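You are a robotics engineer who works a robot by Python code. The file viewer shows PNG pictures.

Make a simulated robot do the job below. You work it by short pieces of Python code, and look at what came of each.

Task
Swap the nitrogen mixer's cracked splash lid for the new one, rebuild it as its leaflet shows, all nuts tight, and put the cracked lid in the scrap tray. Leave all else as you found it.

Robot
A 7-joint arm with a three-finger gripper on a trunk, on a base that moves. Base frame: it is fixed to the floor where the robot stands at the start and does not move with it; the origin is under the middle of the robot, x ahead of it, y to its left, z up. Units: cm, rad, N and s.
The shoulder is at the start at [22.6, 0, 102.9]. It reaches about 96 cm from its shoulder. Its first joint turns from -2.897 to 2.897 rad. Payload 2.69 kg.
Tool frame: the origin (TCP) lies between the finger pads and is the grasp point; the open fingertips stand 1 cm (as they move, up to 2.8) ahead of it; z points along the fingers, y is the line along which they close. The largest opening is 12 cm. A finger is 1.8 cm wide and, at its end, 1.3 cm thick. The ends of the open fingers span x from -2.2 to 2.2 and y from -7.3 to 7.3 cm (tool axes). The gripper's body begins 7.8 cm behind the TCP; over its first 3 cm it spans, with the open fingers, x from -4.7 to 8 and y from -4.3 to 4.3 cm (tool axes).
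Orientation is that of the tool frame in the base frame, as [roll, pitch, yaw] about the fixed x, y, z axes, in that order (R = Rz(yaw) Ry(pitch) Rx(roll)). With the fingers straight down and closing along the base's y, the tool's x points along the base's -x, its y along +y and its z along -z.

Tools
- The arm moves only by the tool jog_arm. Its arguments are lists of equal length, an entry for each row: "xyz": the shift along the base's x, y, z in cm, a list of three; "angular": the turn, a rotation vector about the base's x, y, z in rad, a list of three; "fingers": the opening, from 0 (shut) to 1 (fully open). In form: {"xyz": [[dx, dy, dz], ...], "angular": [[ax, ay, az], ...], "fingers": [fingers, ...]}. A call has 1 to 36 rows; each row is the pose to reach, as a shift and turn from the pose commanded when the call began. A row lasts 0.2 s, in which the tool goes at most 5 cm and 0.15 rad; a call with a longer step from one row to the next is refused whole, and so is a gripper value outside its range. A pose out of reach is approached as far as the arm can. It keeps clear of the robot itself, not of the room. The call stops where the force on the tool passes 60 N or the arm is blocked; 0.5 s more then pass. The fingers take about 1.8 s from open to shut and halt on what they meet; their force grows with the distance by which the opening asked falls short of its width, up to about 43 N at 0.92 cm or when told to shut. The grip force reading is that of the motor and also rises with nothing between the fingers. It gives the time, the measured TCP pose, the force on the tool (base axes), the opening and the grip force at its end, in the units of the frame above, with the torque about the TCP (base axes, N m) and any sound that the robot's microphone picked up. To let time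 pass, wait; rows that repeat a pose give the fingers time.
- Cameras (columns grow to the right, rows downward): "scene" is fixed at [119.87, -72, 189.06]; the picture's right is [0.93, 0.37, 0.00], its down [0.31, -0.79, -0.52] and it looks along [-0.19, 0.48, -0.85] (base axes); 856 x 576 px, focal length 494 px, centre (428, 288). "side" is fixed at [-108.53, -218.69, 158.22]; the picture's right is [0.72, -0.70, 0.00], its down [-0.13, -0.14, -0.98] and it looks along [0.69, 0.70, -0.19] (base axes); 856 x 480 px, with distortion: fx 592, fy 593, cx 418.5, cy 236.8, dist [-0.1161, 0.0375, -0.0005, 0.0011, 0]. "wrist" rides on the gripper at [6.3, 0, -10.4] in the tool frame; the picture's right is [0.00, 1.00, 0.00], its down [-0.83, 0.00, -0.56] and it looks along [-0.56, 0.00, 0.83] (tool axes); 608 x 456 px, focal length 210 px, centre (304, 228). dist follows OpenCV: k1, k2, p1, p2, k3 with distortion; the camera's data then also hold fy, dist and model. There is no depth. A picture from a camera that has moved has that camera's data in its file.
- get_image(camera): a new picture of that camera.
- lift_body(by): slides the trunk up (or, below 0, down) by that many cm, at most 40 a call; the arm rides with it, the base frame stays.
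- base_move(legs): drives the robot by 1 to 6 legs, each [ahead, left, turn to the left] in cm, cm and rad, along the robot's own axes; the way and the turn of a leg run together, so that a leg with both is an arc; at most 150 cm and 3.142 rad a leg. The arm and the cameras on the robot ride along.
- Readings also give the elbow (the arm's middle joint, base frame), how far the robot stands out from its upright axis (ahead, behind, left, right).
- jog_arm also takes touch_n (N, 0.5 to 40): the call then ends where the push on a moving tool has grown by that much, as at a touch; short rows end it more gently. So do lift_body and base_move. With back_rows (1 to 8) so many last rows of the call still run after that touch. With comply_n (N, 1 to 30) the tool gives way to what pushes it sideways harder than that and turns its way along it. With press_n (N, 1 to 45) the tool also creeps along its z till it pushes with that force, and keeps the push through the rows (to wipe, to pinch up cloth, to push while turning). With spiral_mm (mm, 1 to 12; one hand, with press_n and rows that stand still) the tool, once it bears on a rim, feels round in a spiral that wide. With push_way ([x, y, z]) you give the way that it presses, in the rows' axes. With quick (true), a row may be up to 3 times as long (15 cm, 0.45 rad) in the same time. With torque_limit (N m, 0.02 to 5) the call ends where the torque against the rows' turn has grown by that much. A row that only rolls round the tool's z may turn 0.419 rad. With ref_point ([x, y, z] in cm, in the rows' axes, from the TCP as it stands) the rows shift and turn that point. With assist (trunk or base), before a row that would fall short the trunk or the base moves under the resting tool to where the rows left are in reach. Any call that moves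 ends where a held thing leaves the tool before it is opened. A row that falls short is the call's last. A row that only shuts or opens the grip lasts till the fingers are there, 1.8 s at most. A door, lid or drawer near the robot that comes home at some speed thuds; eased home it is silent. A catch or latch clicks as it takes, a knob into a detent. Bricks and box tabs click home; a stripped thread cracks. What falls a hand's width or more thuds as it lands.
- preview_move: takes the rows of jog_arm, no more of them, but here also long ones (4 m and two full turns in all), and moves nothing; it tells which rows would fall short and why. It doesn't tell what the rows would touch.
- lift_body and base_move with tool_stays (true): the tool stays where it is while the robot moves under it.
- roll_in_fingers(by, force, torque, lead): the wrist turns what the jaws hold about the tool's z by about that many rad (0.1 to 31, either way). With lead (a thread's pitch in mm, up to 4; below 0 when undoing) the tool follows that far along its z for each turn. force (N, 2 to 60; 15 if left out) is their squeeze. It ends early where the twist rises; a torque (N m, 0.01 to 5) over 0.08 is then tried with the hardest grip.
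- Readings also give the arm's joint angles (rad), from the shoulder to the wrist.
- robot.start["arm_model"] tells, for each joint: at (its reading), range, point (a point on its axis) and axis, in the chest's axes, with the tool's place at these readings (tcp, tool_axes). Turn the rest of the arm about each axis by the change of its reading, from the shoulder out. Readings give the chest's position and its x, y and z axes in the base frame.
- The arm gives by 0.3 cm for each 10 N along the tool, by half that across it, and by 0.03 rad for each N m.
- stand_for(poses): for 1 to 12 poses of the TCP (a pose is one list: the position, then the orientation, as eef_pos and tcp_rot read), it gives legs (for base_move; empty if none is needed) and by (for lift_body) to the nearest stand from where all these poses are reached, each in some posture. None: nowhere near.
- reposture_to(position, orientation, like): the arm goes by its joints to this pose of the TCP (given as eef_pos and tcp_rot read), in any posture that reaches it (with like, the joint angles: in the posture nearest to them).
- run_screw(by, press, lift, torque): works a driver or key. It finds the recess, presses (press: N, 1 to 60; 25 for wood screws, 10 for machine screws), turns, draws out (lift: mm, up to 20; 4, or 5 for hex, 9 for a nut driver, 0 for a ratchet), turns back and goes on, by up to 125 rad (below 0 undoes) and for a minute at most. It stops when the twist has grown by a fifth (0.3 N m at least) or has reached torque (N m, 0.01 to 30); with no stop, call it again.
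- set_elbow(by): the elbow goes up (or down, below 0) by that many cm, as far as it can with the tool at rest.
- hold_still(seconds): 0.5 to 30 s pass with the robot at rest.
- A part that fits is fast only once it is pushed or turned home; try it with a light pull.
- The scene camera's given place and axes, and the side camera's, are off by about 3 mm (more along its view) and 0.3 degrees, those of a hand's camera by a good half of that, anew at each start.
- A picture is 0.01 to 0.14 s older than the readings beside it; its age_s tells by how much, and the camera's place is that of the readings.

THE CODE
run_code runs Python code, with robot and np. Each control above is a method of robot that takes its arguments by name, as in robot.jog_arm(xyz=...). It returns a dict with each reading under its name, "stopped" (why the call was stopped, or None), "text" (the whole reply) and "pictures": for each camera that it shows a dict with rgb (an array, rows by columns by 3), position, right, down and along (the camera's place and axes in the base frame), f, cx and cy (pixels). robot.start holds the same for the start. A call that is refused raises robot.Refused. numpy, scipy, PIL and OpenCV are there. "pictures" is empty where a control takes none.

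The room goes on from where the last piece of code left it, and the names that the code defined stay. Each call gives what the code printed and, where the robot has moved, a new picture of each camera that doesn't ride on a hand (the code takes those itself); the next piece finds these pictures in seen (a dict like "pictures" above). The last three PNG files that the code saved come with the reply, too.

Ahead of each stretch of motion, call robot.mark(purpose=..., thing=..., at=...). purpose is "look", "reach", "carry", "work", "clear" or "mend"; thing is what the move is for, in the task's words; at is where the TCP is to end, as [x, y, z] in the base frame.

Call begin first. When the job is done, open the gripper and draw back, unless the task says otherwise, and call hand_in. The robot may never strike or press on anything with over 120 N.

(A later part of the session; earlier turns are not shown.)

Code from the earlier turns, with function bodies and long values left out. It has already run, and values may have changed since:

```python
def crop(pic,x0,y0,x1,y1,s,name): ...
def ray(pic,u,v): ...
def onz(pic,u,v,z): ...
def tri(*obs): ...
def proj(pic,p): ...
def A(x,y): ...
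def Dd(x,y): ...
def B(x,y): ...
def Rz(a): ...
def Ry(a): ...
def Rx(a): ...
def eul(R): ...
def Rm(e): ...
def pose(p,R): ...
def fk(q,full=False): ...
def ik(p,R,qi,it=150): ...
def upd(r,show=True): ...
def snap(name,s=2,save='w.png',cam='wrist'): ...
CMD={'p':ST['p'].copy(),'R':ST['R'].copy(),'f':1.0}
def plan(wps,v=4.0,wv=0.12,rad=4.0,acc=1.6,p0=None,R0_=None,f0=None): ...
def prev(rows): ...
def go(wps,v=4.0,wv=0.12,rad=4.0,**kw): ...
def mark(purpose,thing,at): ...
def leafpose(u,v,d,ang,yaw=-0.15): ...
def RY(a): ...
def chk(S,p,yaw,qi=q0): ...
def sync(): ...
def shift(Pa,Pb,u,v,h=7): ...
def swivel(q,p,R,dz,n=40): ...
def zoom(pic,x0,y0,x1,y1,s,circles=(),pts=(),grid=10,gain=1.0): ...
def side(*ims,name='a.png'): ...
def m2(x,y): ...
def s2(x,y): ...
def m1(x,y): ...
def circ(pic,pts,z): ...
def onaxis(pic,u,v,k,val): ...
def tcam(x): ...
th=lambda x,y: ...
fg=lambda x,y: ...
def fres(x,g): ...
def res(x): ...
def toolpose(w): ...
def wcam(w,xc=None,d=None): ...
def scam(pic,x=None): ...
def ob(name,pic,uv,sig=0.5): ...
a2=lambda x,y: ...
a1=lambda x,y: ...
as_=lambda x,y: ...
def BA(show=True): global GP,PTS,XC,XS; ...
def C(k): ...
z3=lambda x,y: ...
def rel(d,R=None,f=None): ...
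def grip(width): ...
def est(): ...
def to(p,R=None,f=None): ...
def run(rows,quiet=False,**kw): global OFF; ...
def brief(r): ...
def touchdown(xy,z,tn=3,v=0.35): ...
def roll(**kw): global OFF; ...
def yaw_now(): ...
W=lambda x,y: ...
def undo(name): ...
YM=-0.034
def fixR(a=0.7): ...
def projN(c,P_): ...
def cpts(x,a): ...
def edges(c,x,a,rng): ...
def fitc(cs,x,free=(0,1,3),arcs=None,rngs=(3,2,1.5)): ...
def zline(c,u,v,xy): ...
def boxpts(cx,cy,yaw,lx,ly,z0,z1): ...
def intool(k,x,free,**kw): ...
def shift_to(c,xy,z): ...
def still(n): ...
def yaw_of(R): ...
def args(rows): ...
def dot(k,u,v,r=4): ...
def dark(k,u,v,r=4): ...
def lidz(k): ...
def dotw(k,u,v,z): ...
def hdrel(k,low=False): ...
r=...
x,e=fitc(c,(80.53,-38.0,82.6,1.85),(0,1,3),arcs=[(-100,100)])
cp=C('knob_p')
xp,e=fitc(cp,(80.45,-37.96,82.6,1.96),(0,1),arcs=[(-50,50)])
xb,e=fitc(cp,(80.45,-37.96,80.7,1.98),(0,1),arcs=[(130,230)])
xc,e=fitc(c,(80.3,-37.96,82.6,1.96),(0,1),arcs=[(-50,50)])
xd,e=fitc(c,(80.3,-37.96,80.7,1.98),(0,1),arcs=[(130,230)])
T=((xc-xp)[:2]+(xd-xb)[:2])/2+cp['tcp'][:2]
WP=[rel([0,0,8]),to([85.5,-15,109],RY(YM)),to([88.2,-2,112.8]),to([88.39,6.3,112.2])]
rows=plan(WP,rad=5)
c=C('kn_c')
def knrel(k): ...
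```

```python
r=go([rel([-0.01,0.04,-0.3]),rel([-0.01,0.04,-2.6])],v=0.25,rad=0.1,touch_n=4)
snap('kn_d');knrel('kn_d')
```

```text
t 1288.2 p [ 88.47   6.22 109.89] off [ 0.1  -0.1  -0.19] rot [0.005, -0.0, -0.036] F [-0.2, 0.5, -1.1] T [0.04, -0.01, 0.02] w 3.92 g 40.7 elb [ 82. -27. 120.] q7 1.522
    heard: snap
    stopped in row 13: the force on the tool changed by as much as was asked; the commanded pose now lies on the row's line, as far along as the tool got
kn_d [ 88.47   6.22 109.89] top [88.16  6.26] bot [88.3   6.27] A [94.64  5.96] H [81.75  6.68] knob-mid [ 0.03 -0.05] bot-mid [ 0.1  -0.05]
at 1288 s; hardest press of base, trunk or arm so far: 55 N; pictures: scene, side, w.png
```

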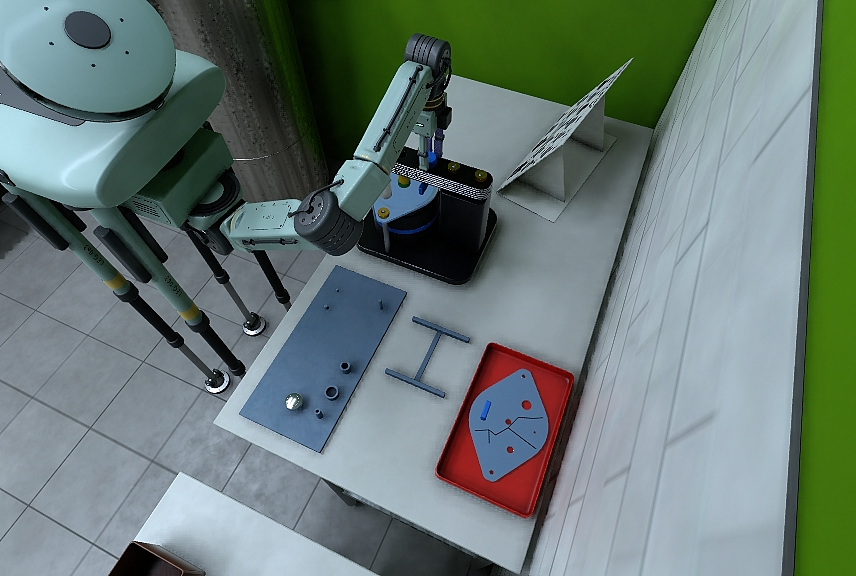

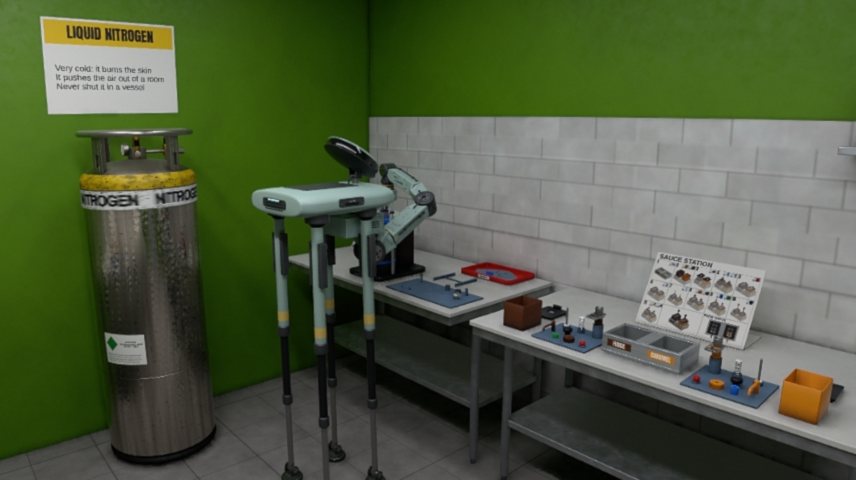

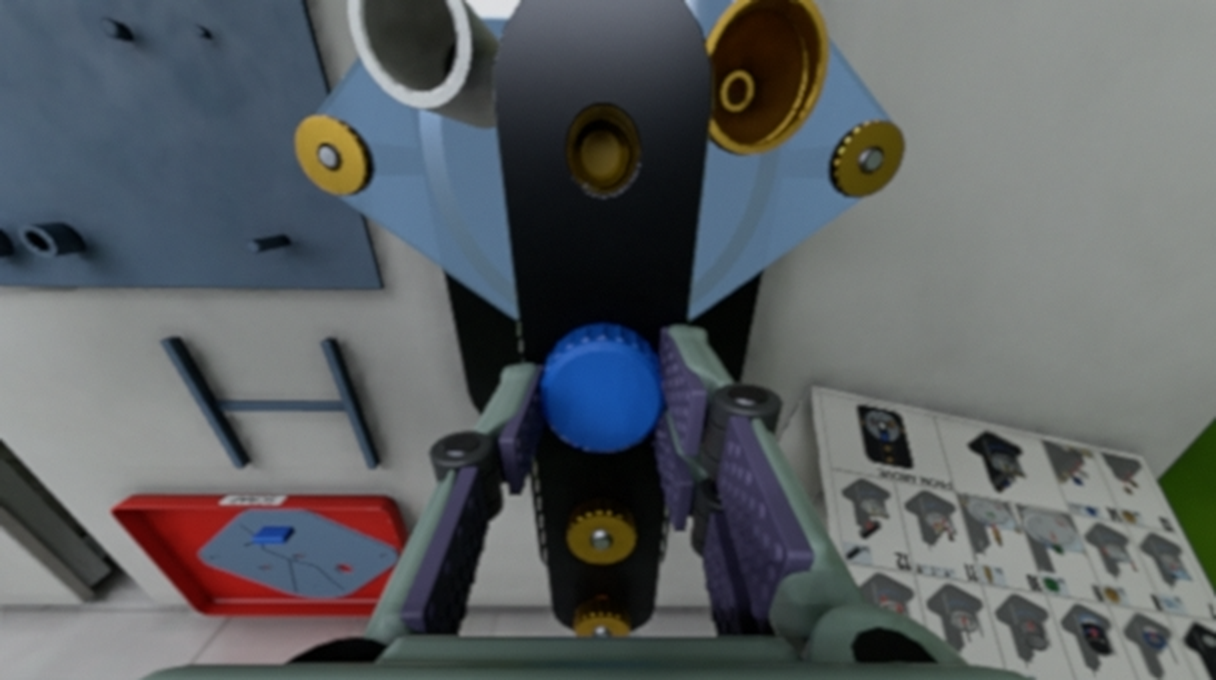

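```python
mark('work','blue knob',[88.45,6.25,109.85])
P=CMD['p'].copy();R=CMD['R'].copy()
def zrows(ds): return [(P+[0,0,d],R,CMD['f']) for d in ds]
r=run(zrows([-0.15,-0.3,-0.42,-0.42,-0.42]))
r=run(zrows([-0.2,0.0,0.07,0.07,0.07,0.07]))
snap('kn_e')
```

```text
t 1289.2 p [ 88.45   6.28 109.89] off [ 0.1  -0.1  -0.19] rot [0.006, -0.002, -0.036] F [4.3, 2.1, 7.8] T [-0.02, -0.04, 0.06] w 3.92 g 40.5 elb [ 82. -27. 120.] q7 1.524
    mean force: [4.02, 1.7, 7.51]
t 1290.5 p [ 88.45   6.29 109.89] off [ 0.1  -0.1  -0.19] rot [0.006, -0.002, -0.036] F [2.1, 1.9, -5.1] T [0.07, -0.06, 0.02] w 3.92 g 41.0 elb [ 82. -27. 120.] q7 1.524
    mean force: [1.9, 1.06, -4.76]
at 1291 s; hardest press of base, trunk or arm so far: 55 N; pictures: scene, side, w.png
```

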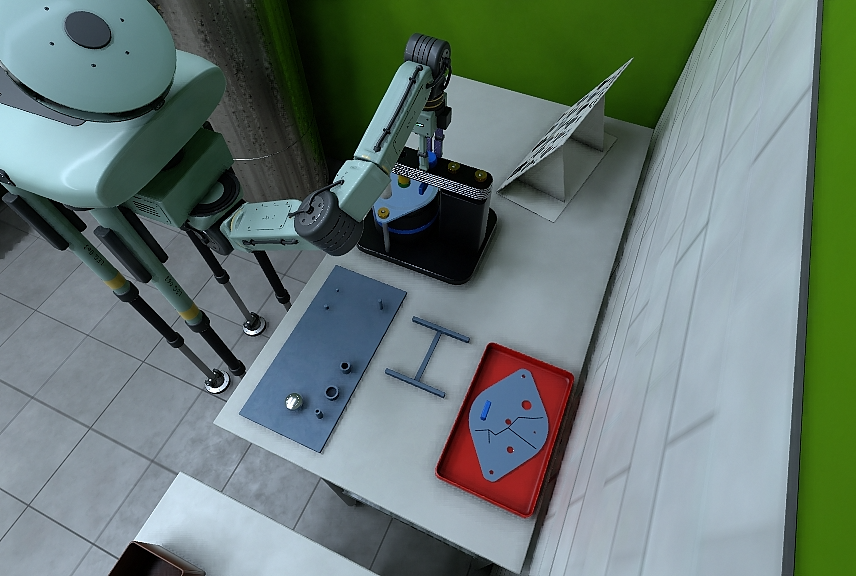

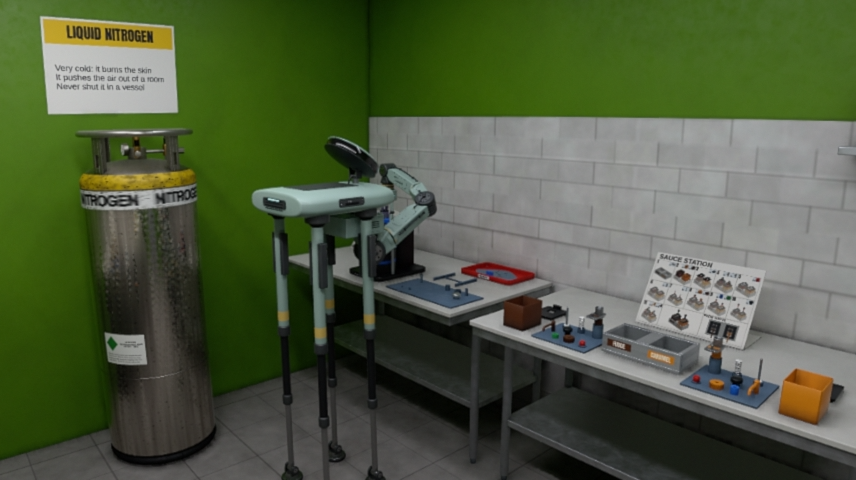

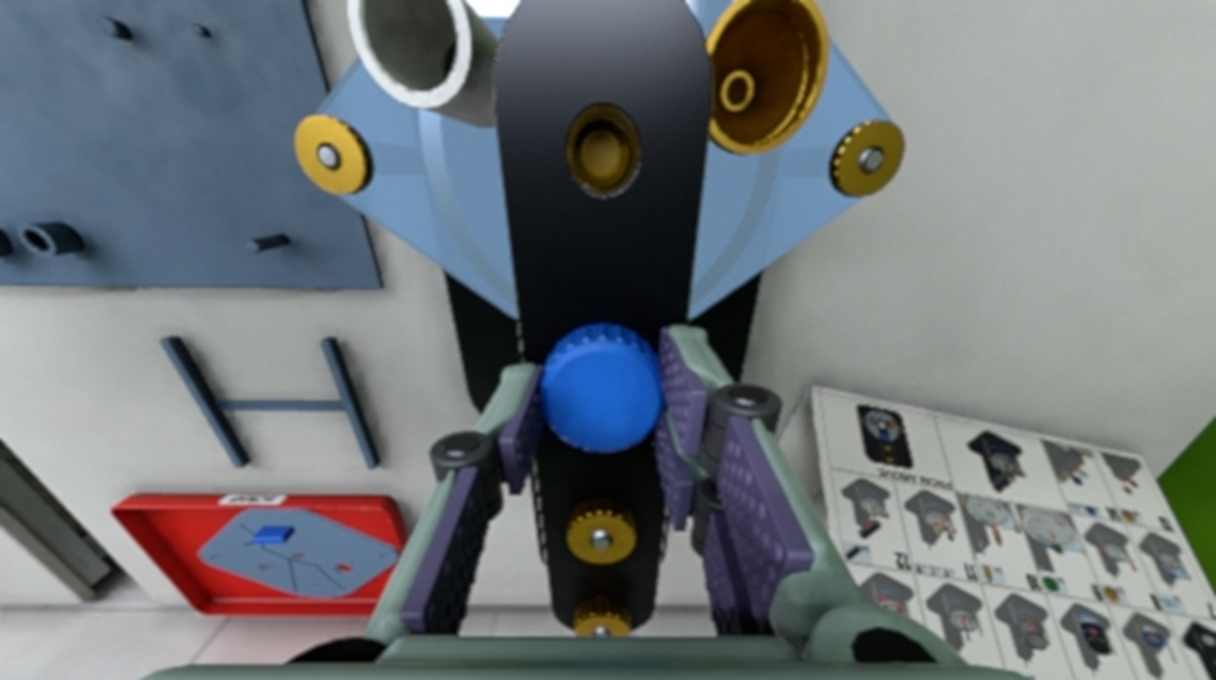

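```python
mark('clear','blue knob',[88.4,6.25,112.8])
grip(5.2)
mark('reach','silver cap',[78.58,-50.21,84.95])
WP=[rel([0,0,2.9]),to([87.5,-4,112.7],RY(YM)),to([81,-40,98]),to([78.55,-50.2,92]),to([78.55,-50.2,88.3])]
rows=plan(WP,rad=2.0);prev(rows);run(rows)
snap('cp_b');c=C('cp_b')
side(zoom(c,255,130,350,245,5),zoom(C('c3b'),255,130,350,245,5),zoom(C('cap_g'),255,130,350,245,5),zoom(C('cap_up'),255,130,350,245,5),name='a.png')
side(zoom(C('hd_g2'),110,10,250,140,6),zoom(C('kn_b'),80,120,180,210,8),name='b.png')
```

```text
t 1291.7 p [ 88.35   6.26 109.89] off [ 0.08 -0.11 -0.21] rot [0.005, -0.002, -0.036] F [-0.2, 1.4, 0.2] T [0.03, -0.02, -0.02] w 5.19 g 0.0 elb [ 82. -27. 120.] q7 1.525
    mean force: [0.2, -0.07, 0.06]
20 every row is in reach
t 1296.3 p [ 78.53 -50.06  88.54] off [ 0.07 -0.01 -0.05] rot [0.005, -0.002, -0.036] F [0.5, -0.2, -0.8] T [-0.01, 0.01, -0.01] w 5.19 g 0.0 elb [ 44. -59. 107.] q7 0.379
at 1296 s; hardest press of base, trunk or arm so far: 55 N; pictures: scene, side, w.png, a.png, b.png
```

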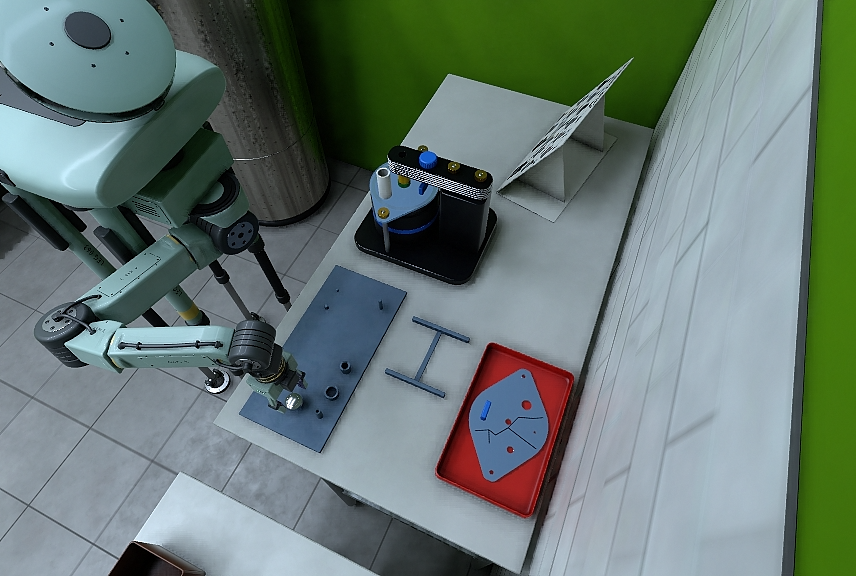

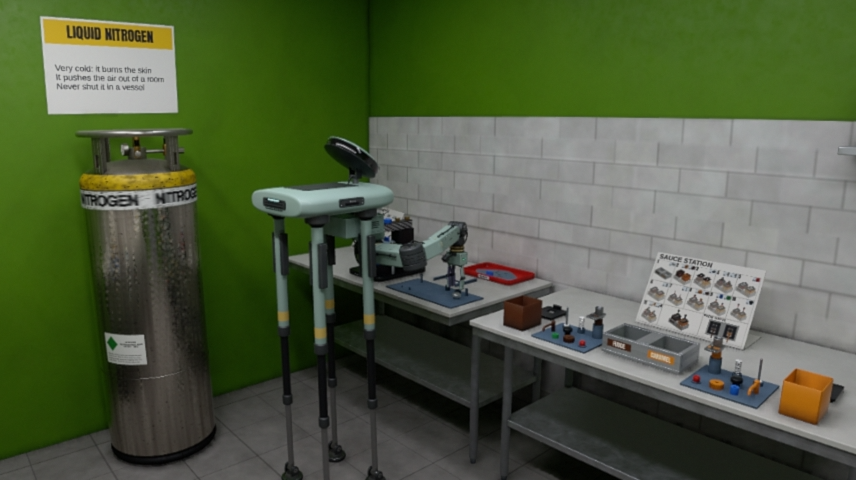

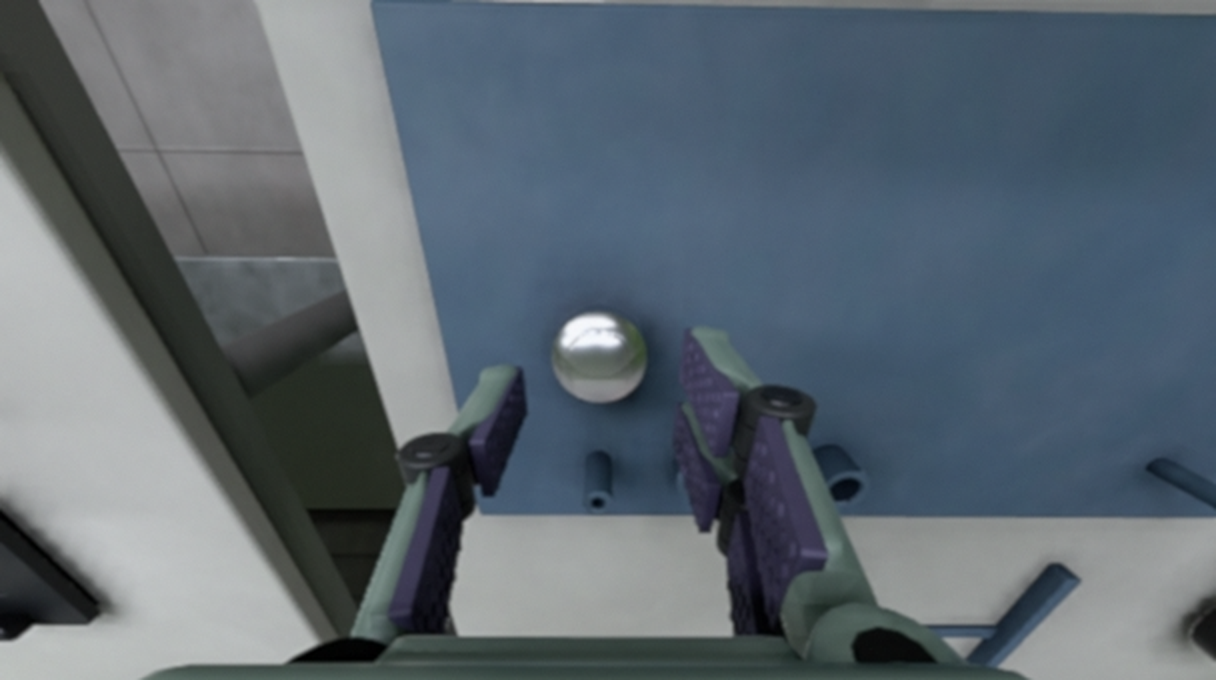

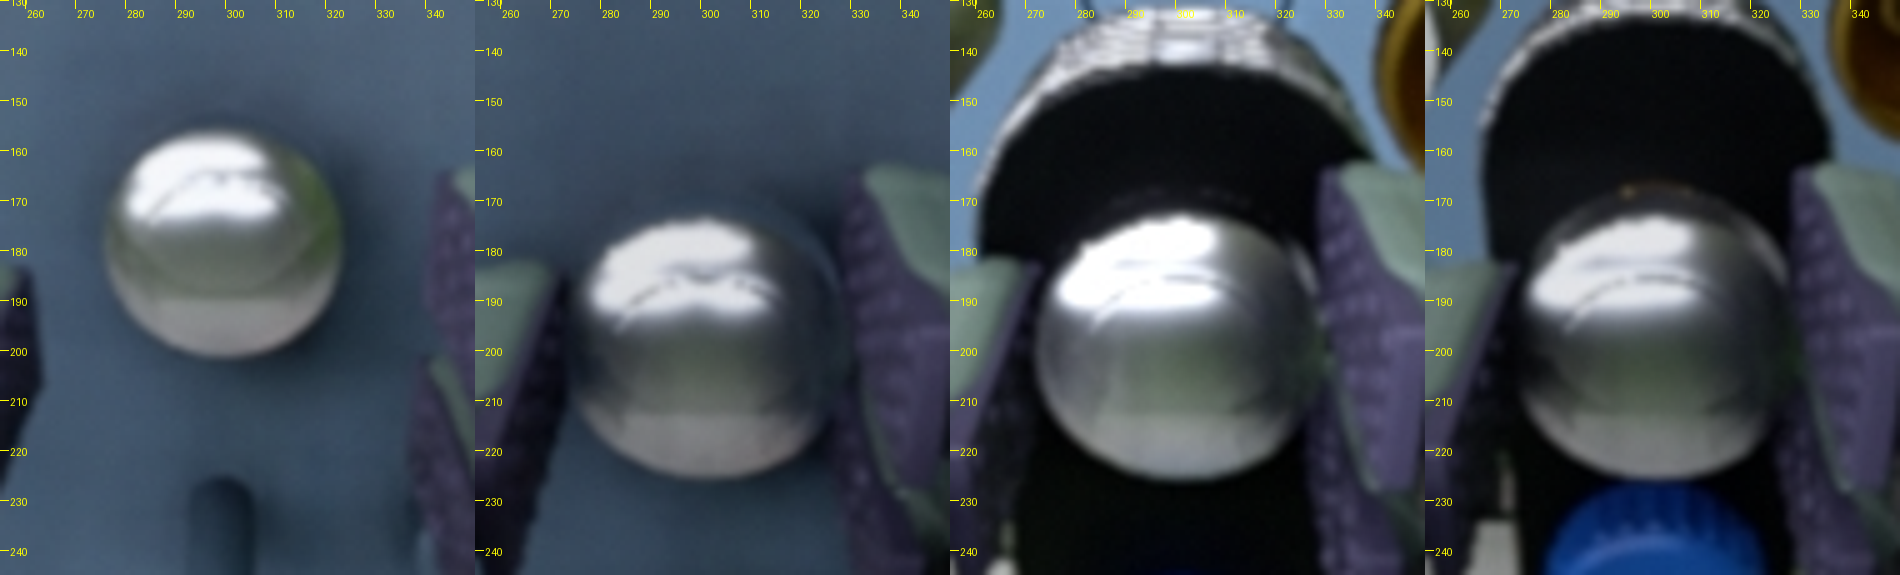

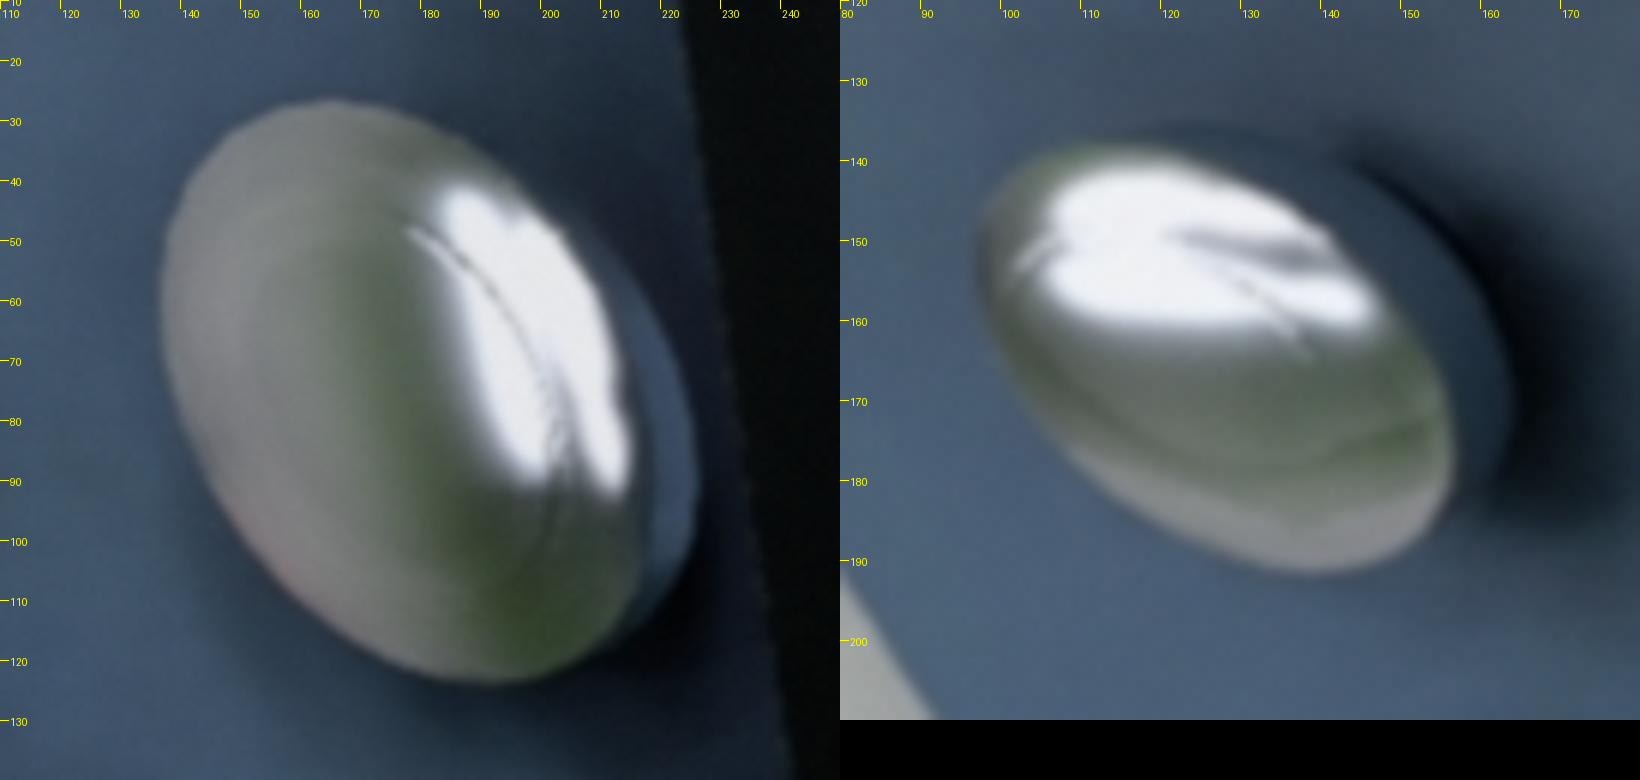

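```python
cp=C('c3b')
xp,e=fitc(cp,(78.5,-50.2,83.05,1.87),(0,1),arcs=[(-50,50)]);xc,e=fitc(c,(78.5,-50.2,83.05,1.87),(0,1),arcs=[(-70,70)]);print(xp,xc,fitc(c,xc,(0,1,3)))
T=(xc-xp)[:2]+cp['tcp'][:2];print(T)
go([(shift_to(c,T,84.98),None,None)],v=1.0,touch_n=5)
grip(3.0)
snap('cp_g')
mark('carry','silver cap',[81.8,6.52,109.6])
go([rel([0,0,2.5])],v=1.0,touch_n=8)
WP=[rel([0,0,6]),to([81.5,-22,107],RY(YM)),to([82,-6,112.9]),to([81.8,6.5,112.4])]
rows=plan(WP,rad=5);prev(rows);run(rows)
snap('cp_c');c=C('cp_c')
def cprel(k,dz):
    cc=C(k);t=cc['tcp']
    top=fitc(cc,(t[0]-0.1,t[1],t[2]-1.7-dz,1.87),(0,1),arcs=[(-45,45)])[0][:2]
    F=fitc(cc,(81.8,6.55,106.7,2.78),(0,1),arcs=[(100,260)],rngs=(4,3,2,1.5))[0][:2]
    K=fitc(cc,(88.36,6.3,108.6,1.96),(0,1),arcs=[(-90,90)])[0][:2]
    a=fitc(cc,(81.38,-4.88,98.35,1.36),(0,1),arcs=[(180,360)])[0][:2];b=fitc(cc,(82.18,18.05,98.35,1.36),(0,1),arcs=[(0,180)])[0][:2]
    print(k,t,'cap',top,'cap-front',top-F,'cap-knob',top-K,'cap-nuts',top-(a+b)/2)
dz=C('cp_g')['tcp'][2]-84.76;print(dz)
cprel('cap_g',0);cprel('cap_up',0);cprel('cp_c',dz)
side(zoom(c,245,110,360,290,4.5),zoom(C('cap_up'),245,110,360,290,4.5),zoom(C('cap_g'),245,110,360,290,4.5),name='a.png')
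```

```text
[ 78.5  -50.17  83.05   1.87] [ 78.51 -50.16  83.05   1.87] (array([ 78.51, -50.16,  83.05,   1.87]), 0.01)
[ 78.59 -50.19]
t 1298.3 p [ 78.6  -50.27  84.85] off [ 0.07 -0.02 -0.07] rot [0.006, -0.002, -0.036] F [-0.1, -0.5, 0.3] T [-0.01, 0.0, 0.0] w 5.19 g 0.0 elb [ 43. -59. 105.] q7 0.377
t 1299.3 p [ 78.6  -50.26  84.82] off [ 0.07 -0.03 -0.09] rot [0.006, -0.002, -0.036] F [0.3, 0.3, -0.5] T [0.02, 0.01, 0.0] w 3.73 g 26.6 elb [ 43. -59. 105.] q7 0.377
    mean force: [-0.05, 0.15, 0.1]
t 1301.0 p [ 78.63 -50.38  87.32] off [ 0.08 -0.07 -0.11] rot [0.005, -0.002, -0.036] F [-0.2, 0.4, -0.1] T [-0.05, 0.02, 0.01] w 3.73 g 26.0 elb [ 44. -59. 106.] q7 0.374
20 every row is in reach
t 1305.5 p [ 81.87   6.38 112.43] off [ 0.13 -0.16 -0.09] rot [0.005, -0.002, -0.036] F [-0.1, -0.1, -0.2] T [-0.03, -0.03, 0.0] w 3.73 g 25.7 elb [ 81. -27. 122.] q7 1.67
0.06428575584703822
cap_g [ 81.81   6.5  109.38] cap [81.75  6.53] cap-front [0.1  0.07] cap-knob [-6.05  0.21] cap-nuts [-0.12 -0.02]
cap_up [ 81.77   6.52 112.33] cap [81.72  6.55] cap-front [0.05 0.1 ] cap-knob [-6.24  0.25] cap-nuts [-0.07  0.05]
cp_c [ 81.87   6.38 112.43] cap [81.71  6.43] cap-front [-0.12  0.06] cap-knob [-6.29  0.07] cap-nuts [-0.14 -0.13]
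at 1305 s; hardest press of base, trunk or arm so far: 55 N; pictures: scene, side, w.png, a.png
```

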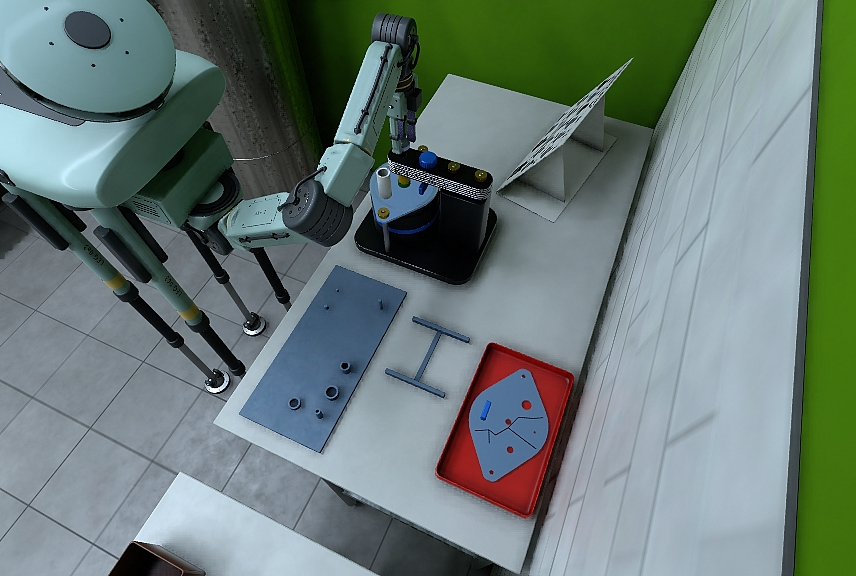

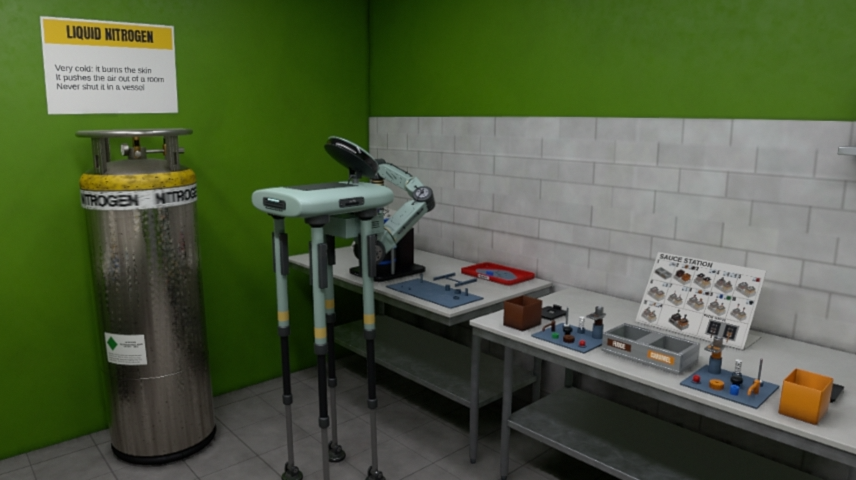

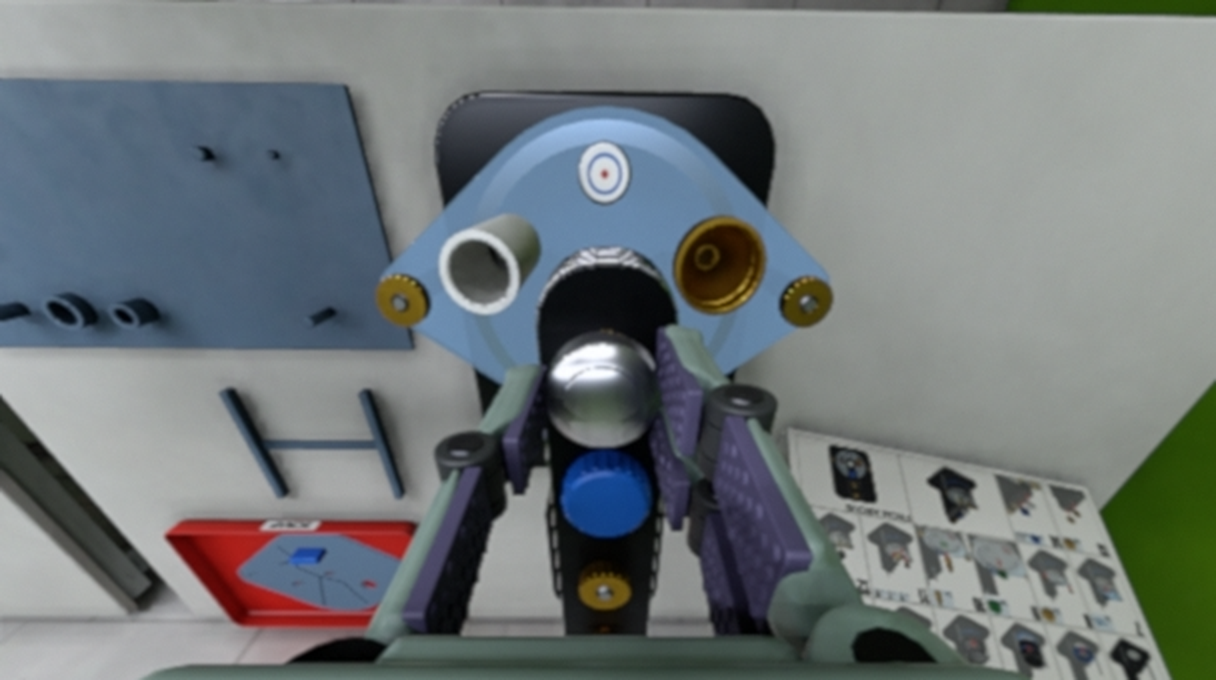

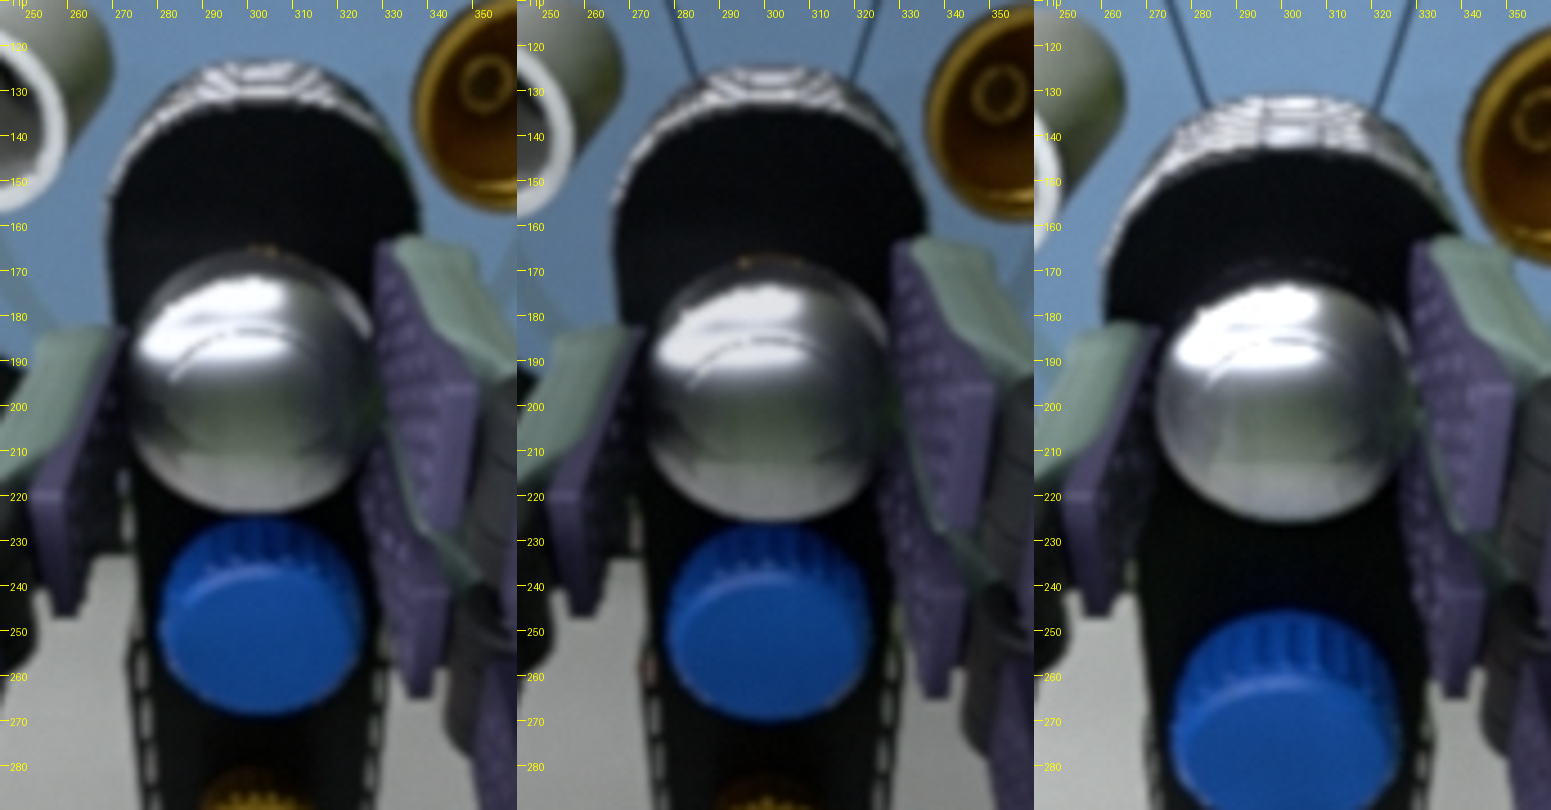

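```python
r=go([rel([0.03,0.14,-0.3]),rel([0.03,0.14,-3.4])],v=0.25,rad=0.1,touch_n=5)
snap('cp_d');cprel('cp_d',dz)
```

```text
t 1309.1 p [ 81.9    6.55 109.65] off [ 0.13 -0.16 -0.09] rot [0.005, -0.002, -0.036] F [0.8, -0.8, 0.1] T [-0.01, -0.03, 0.03] w 3.73 g 26.1 elb [ 82. -28. 121.] q7 1.693
    stopped in row 16: the force on the tool changed by as much as was asked; the commanded pose now lies on the row's line, as far along as the tool got
cp_d [ 81.9    6.55 109.65] cap [81.74  6.6 ] cap-front [-0.02  0.1 ] cap-knob [-6.16  0.26] cap-nuts [-0.17  0.1 ]
at 1309 s; hardest press of base, trunk or arm so far: 55 N; pictures: scene, side, w.png
```

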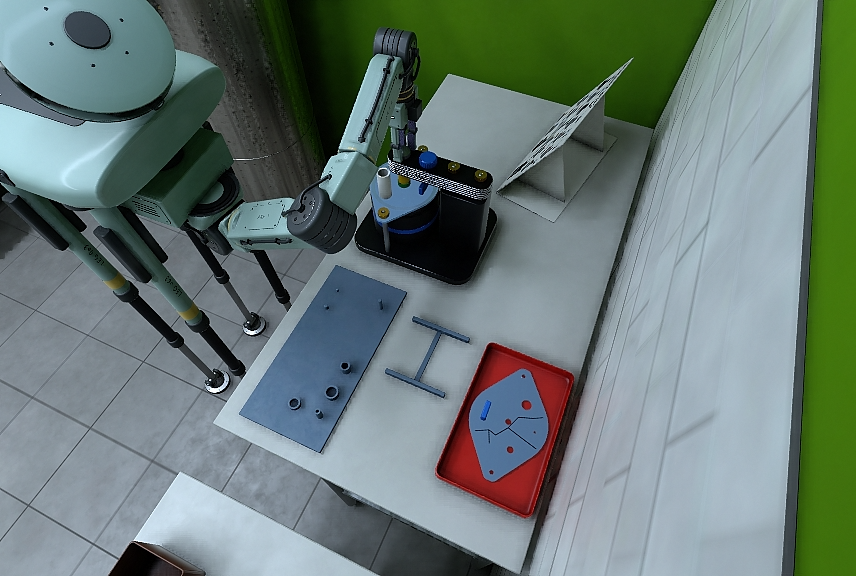

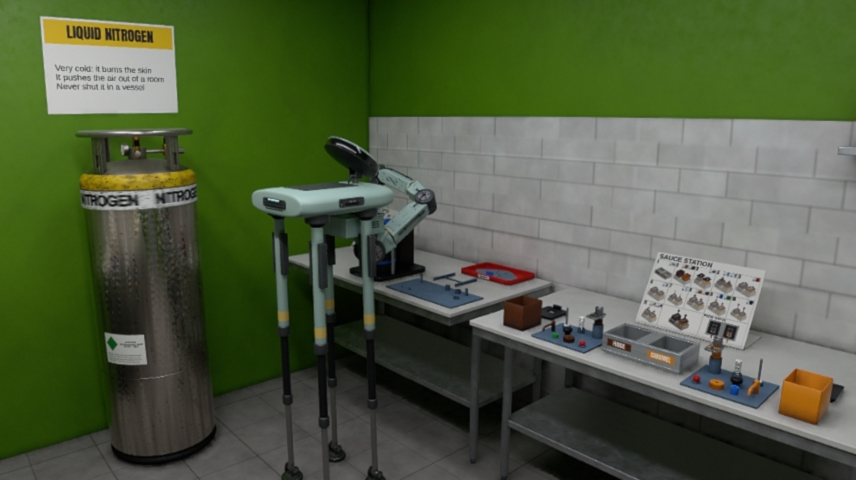

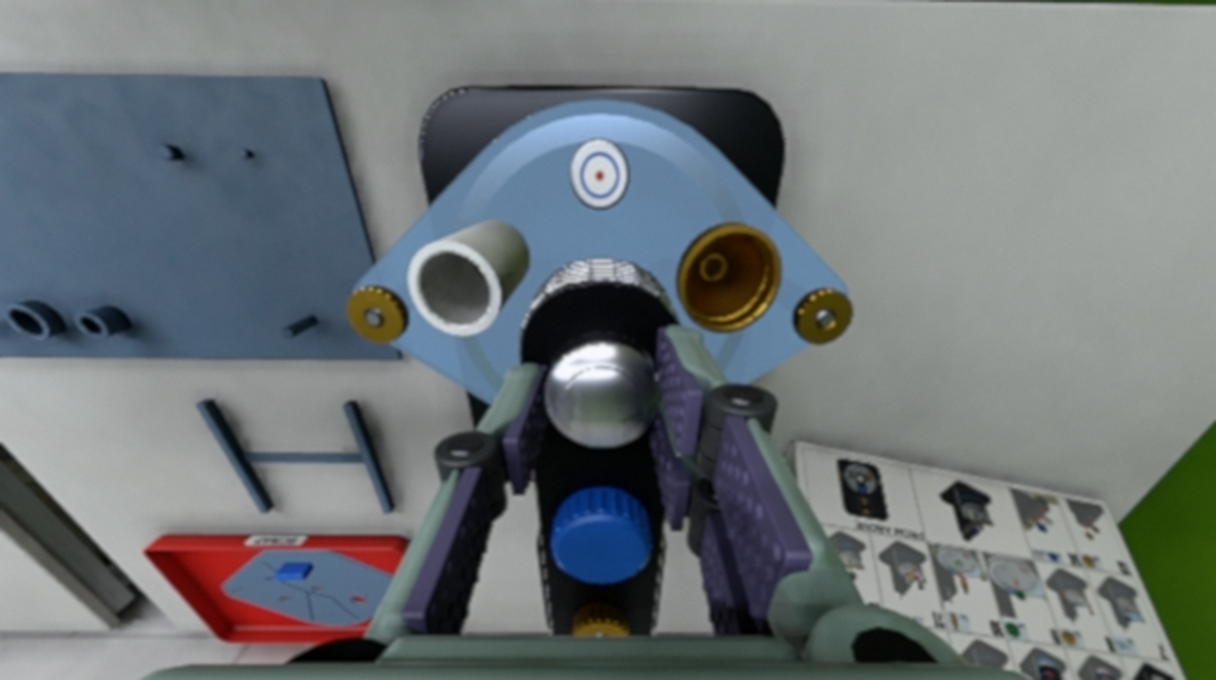

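```python
mark('work','silver cap',[81.85,6.55,109.45])
P=CMD['p'].copy();R=CMD['R'].copy()
r=run(zrows([-0.15,-0.3,-0.45,-0.6,-0.7,-0.7,-0.7]))
snap('cp_e');cprel('cp_e',dz)
side(zoom(C('cp_e'),245,110,360,290,4.5),zoom(C('cp_d'),245,110,360,290,4.5),zoom(C('cap_g'),245,110,360,290,4.5),name='a.png')
```

```text
t 1310.6 p [ 81.8    6.6  109.49] off [ 0.13 -0.16 -0.09] rot [0.008, -0.003, -0.036] F [3.0, -0.5, 14.5] T [-0.03, -0.11, 0.02] w 3.73 g 26.3 elb [ 82. -28. 121.] q7 1.695
    mean force: [2.56, -0.35, 14.22]
    heard: snap
cp_e [ 81.8    6.6  109.49] cap [81.64  6.66] cap-front [-0.05  0.08] cap-knob [-6.09  0.22] cap-nuts [-0.13  0.05]
at 1311 s; hardest press of base, trunk or arm so far: 55 N; pictures: scene, side, w.png, a.png
```

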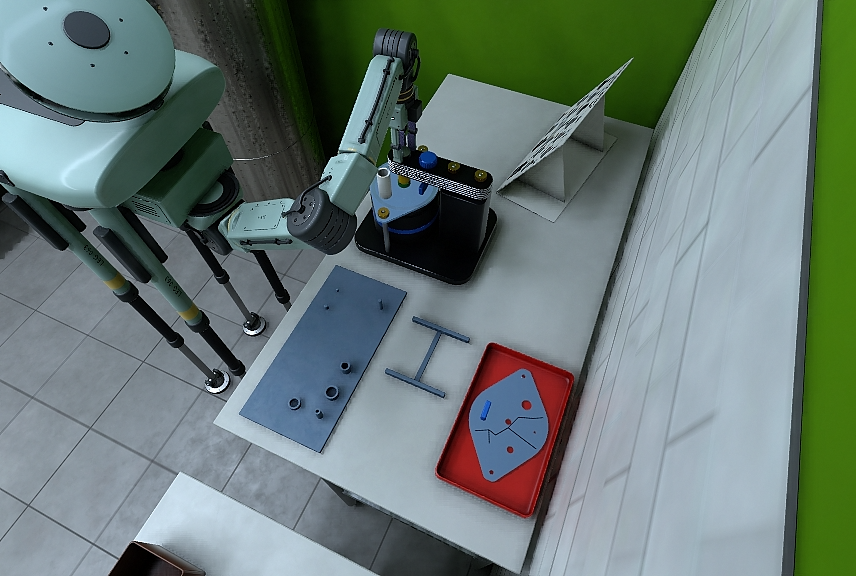

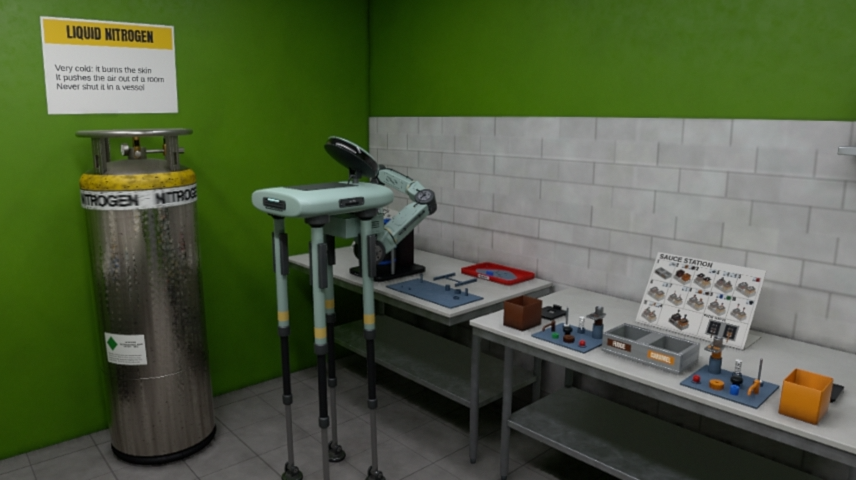

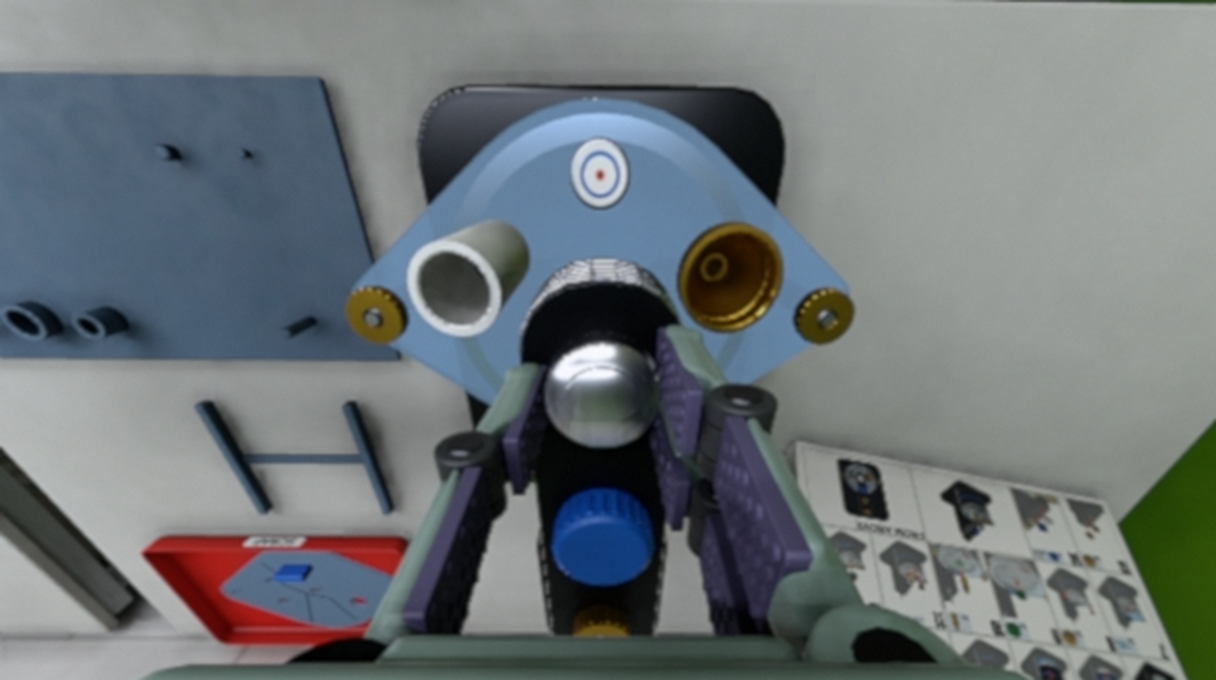

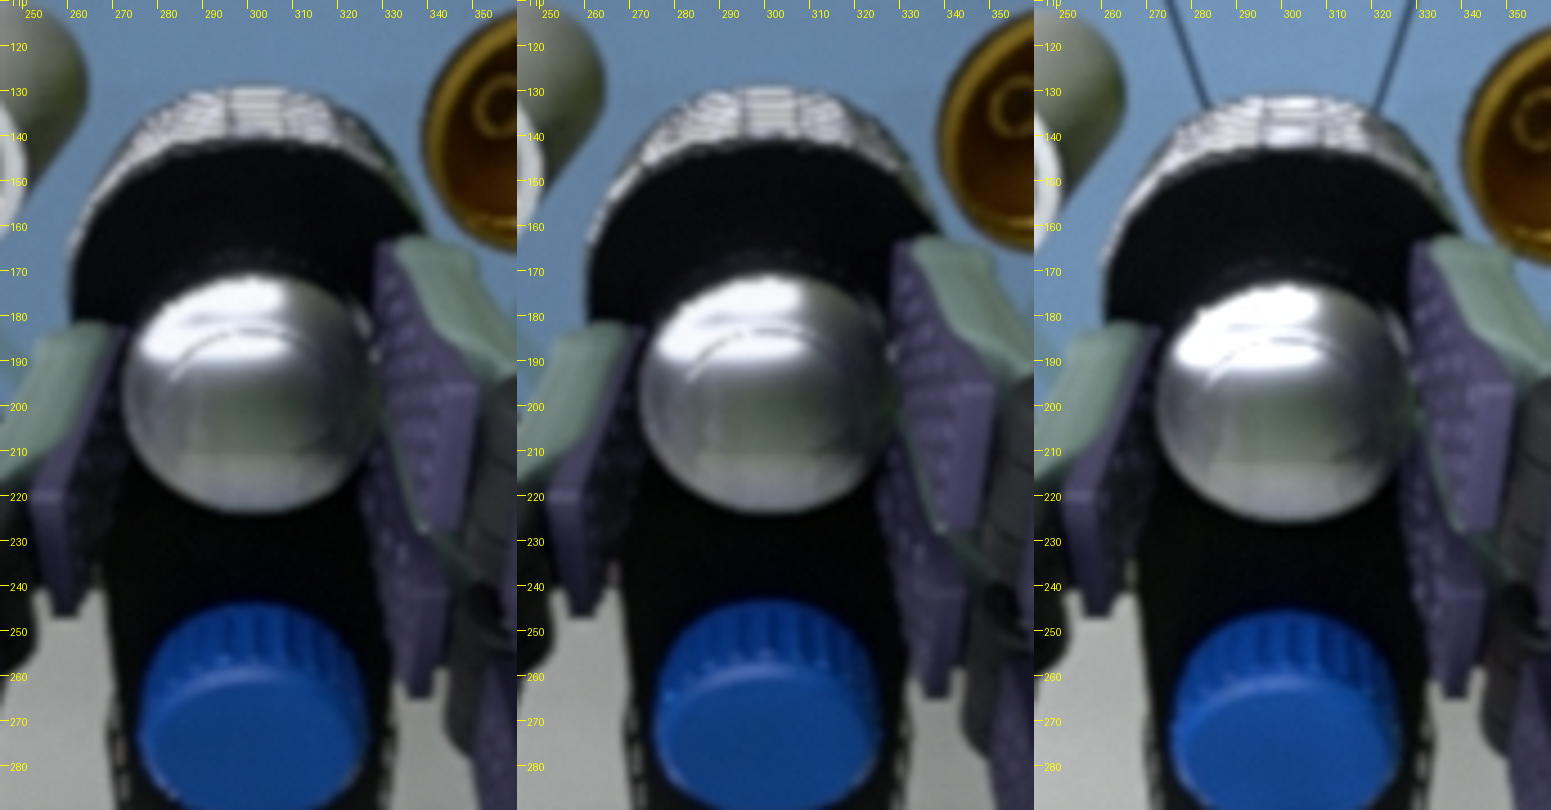

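```python
r=run(zrows([-0.45,-0.25,-0.1,-0.05,-0.05,-0.05,-0.05]))
snap('cp_f',save=None)
```

```text
t 1312.1 p [ 81.81   6.6  109.43] off [ 0.11 -0.14 -0.14] rot [0.004, 0.003, -0.037] F [-2.0, -1.4, 0.2] T [0.04, -0.02, -0.05] w 3.73 g 26.6 elb [ 82. -28. 121.] q7 1.693
    mean force: [-2.28, -2.01, -0.35]
at 1312 s; hardest press of base, trunk or arm so far: 55 N; pictures: scene, side
```

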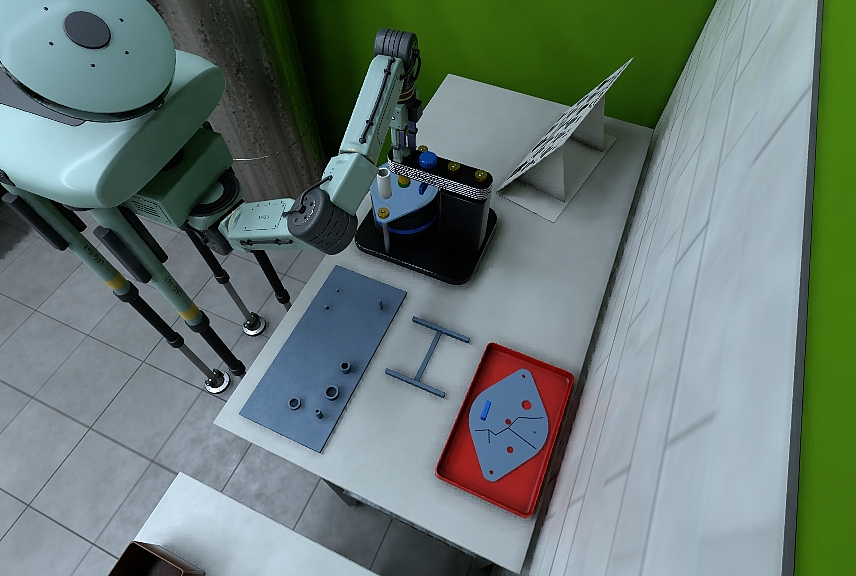

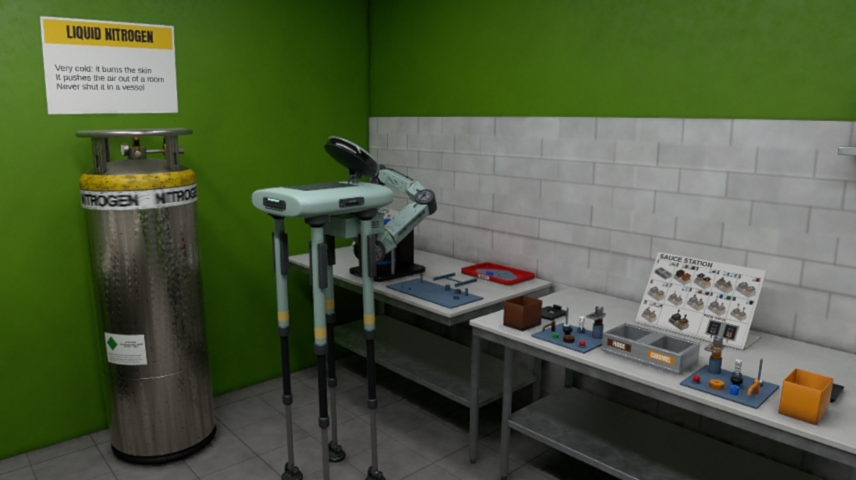

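```python
r=run(zrows([0.03,0.1,0.1,0.1,0.1]))
snap('cp_f',save=None)
side(zoom(C('cp_f'),245,110,360,290,4.5),zoom(C('cp_e'),245,110,360,290,4.5),name='a.png')
```

```text
t 1313.2 p [ 81.81   6.6  109.43] off [ 0.11 -0.14 -0.14] rot [0.004, 0.003, -0.037] F [0.6, -3.0, -4.9] T [0.03, -0.03, 0.03] w 3.73 g 26.3 elb [ 82. -28. 121.] q7 1.695
    mean force: [0.03, -3.08, -4.77]
at 1313 s; hardest press of base, trunk or arm so far: 55 N; pictures: scene, side, a.png
```

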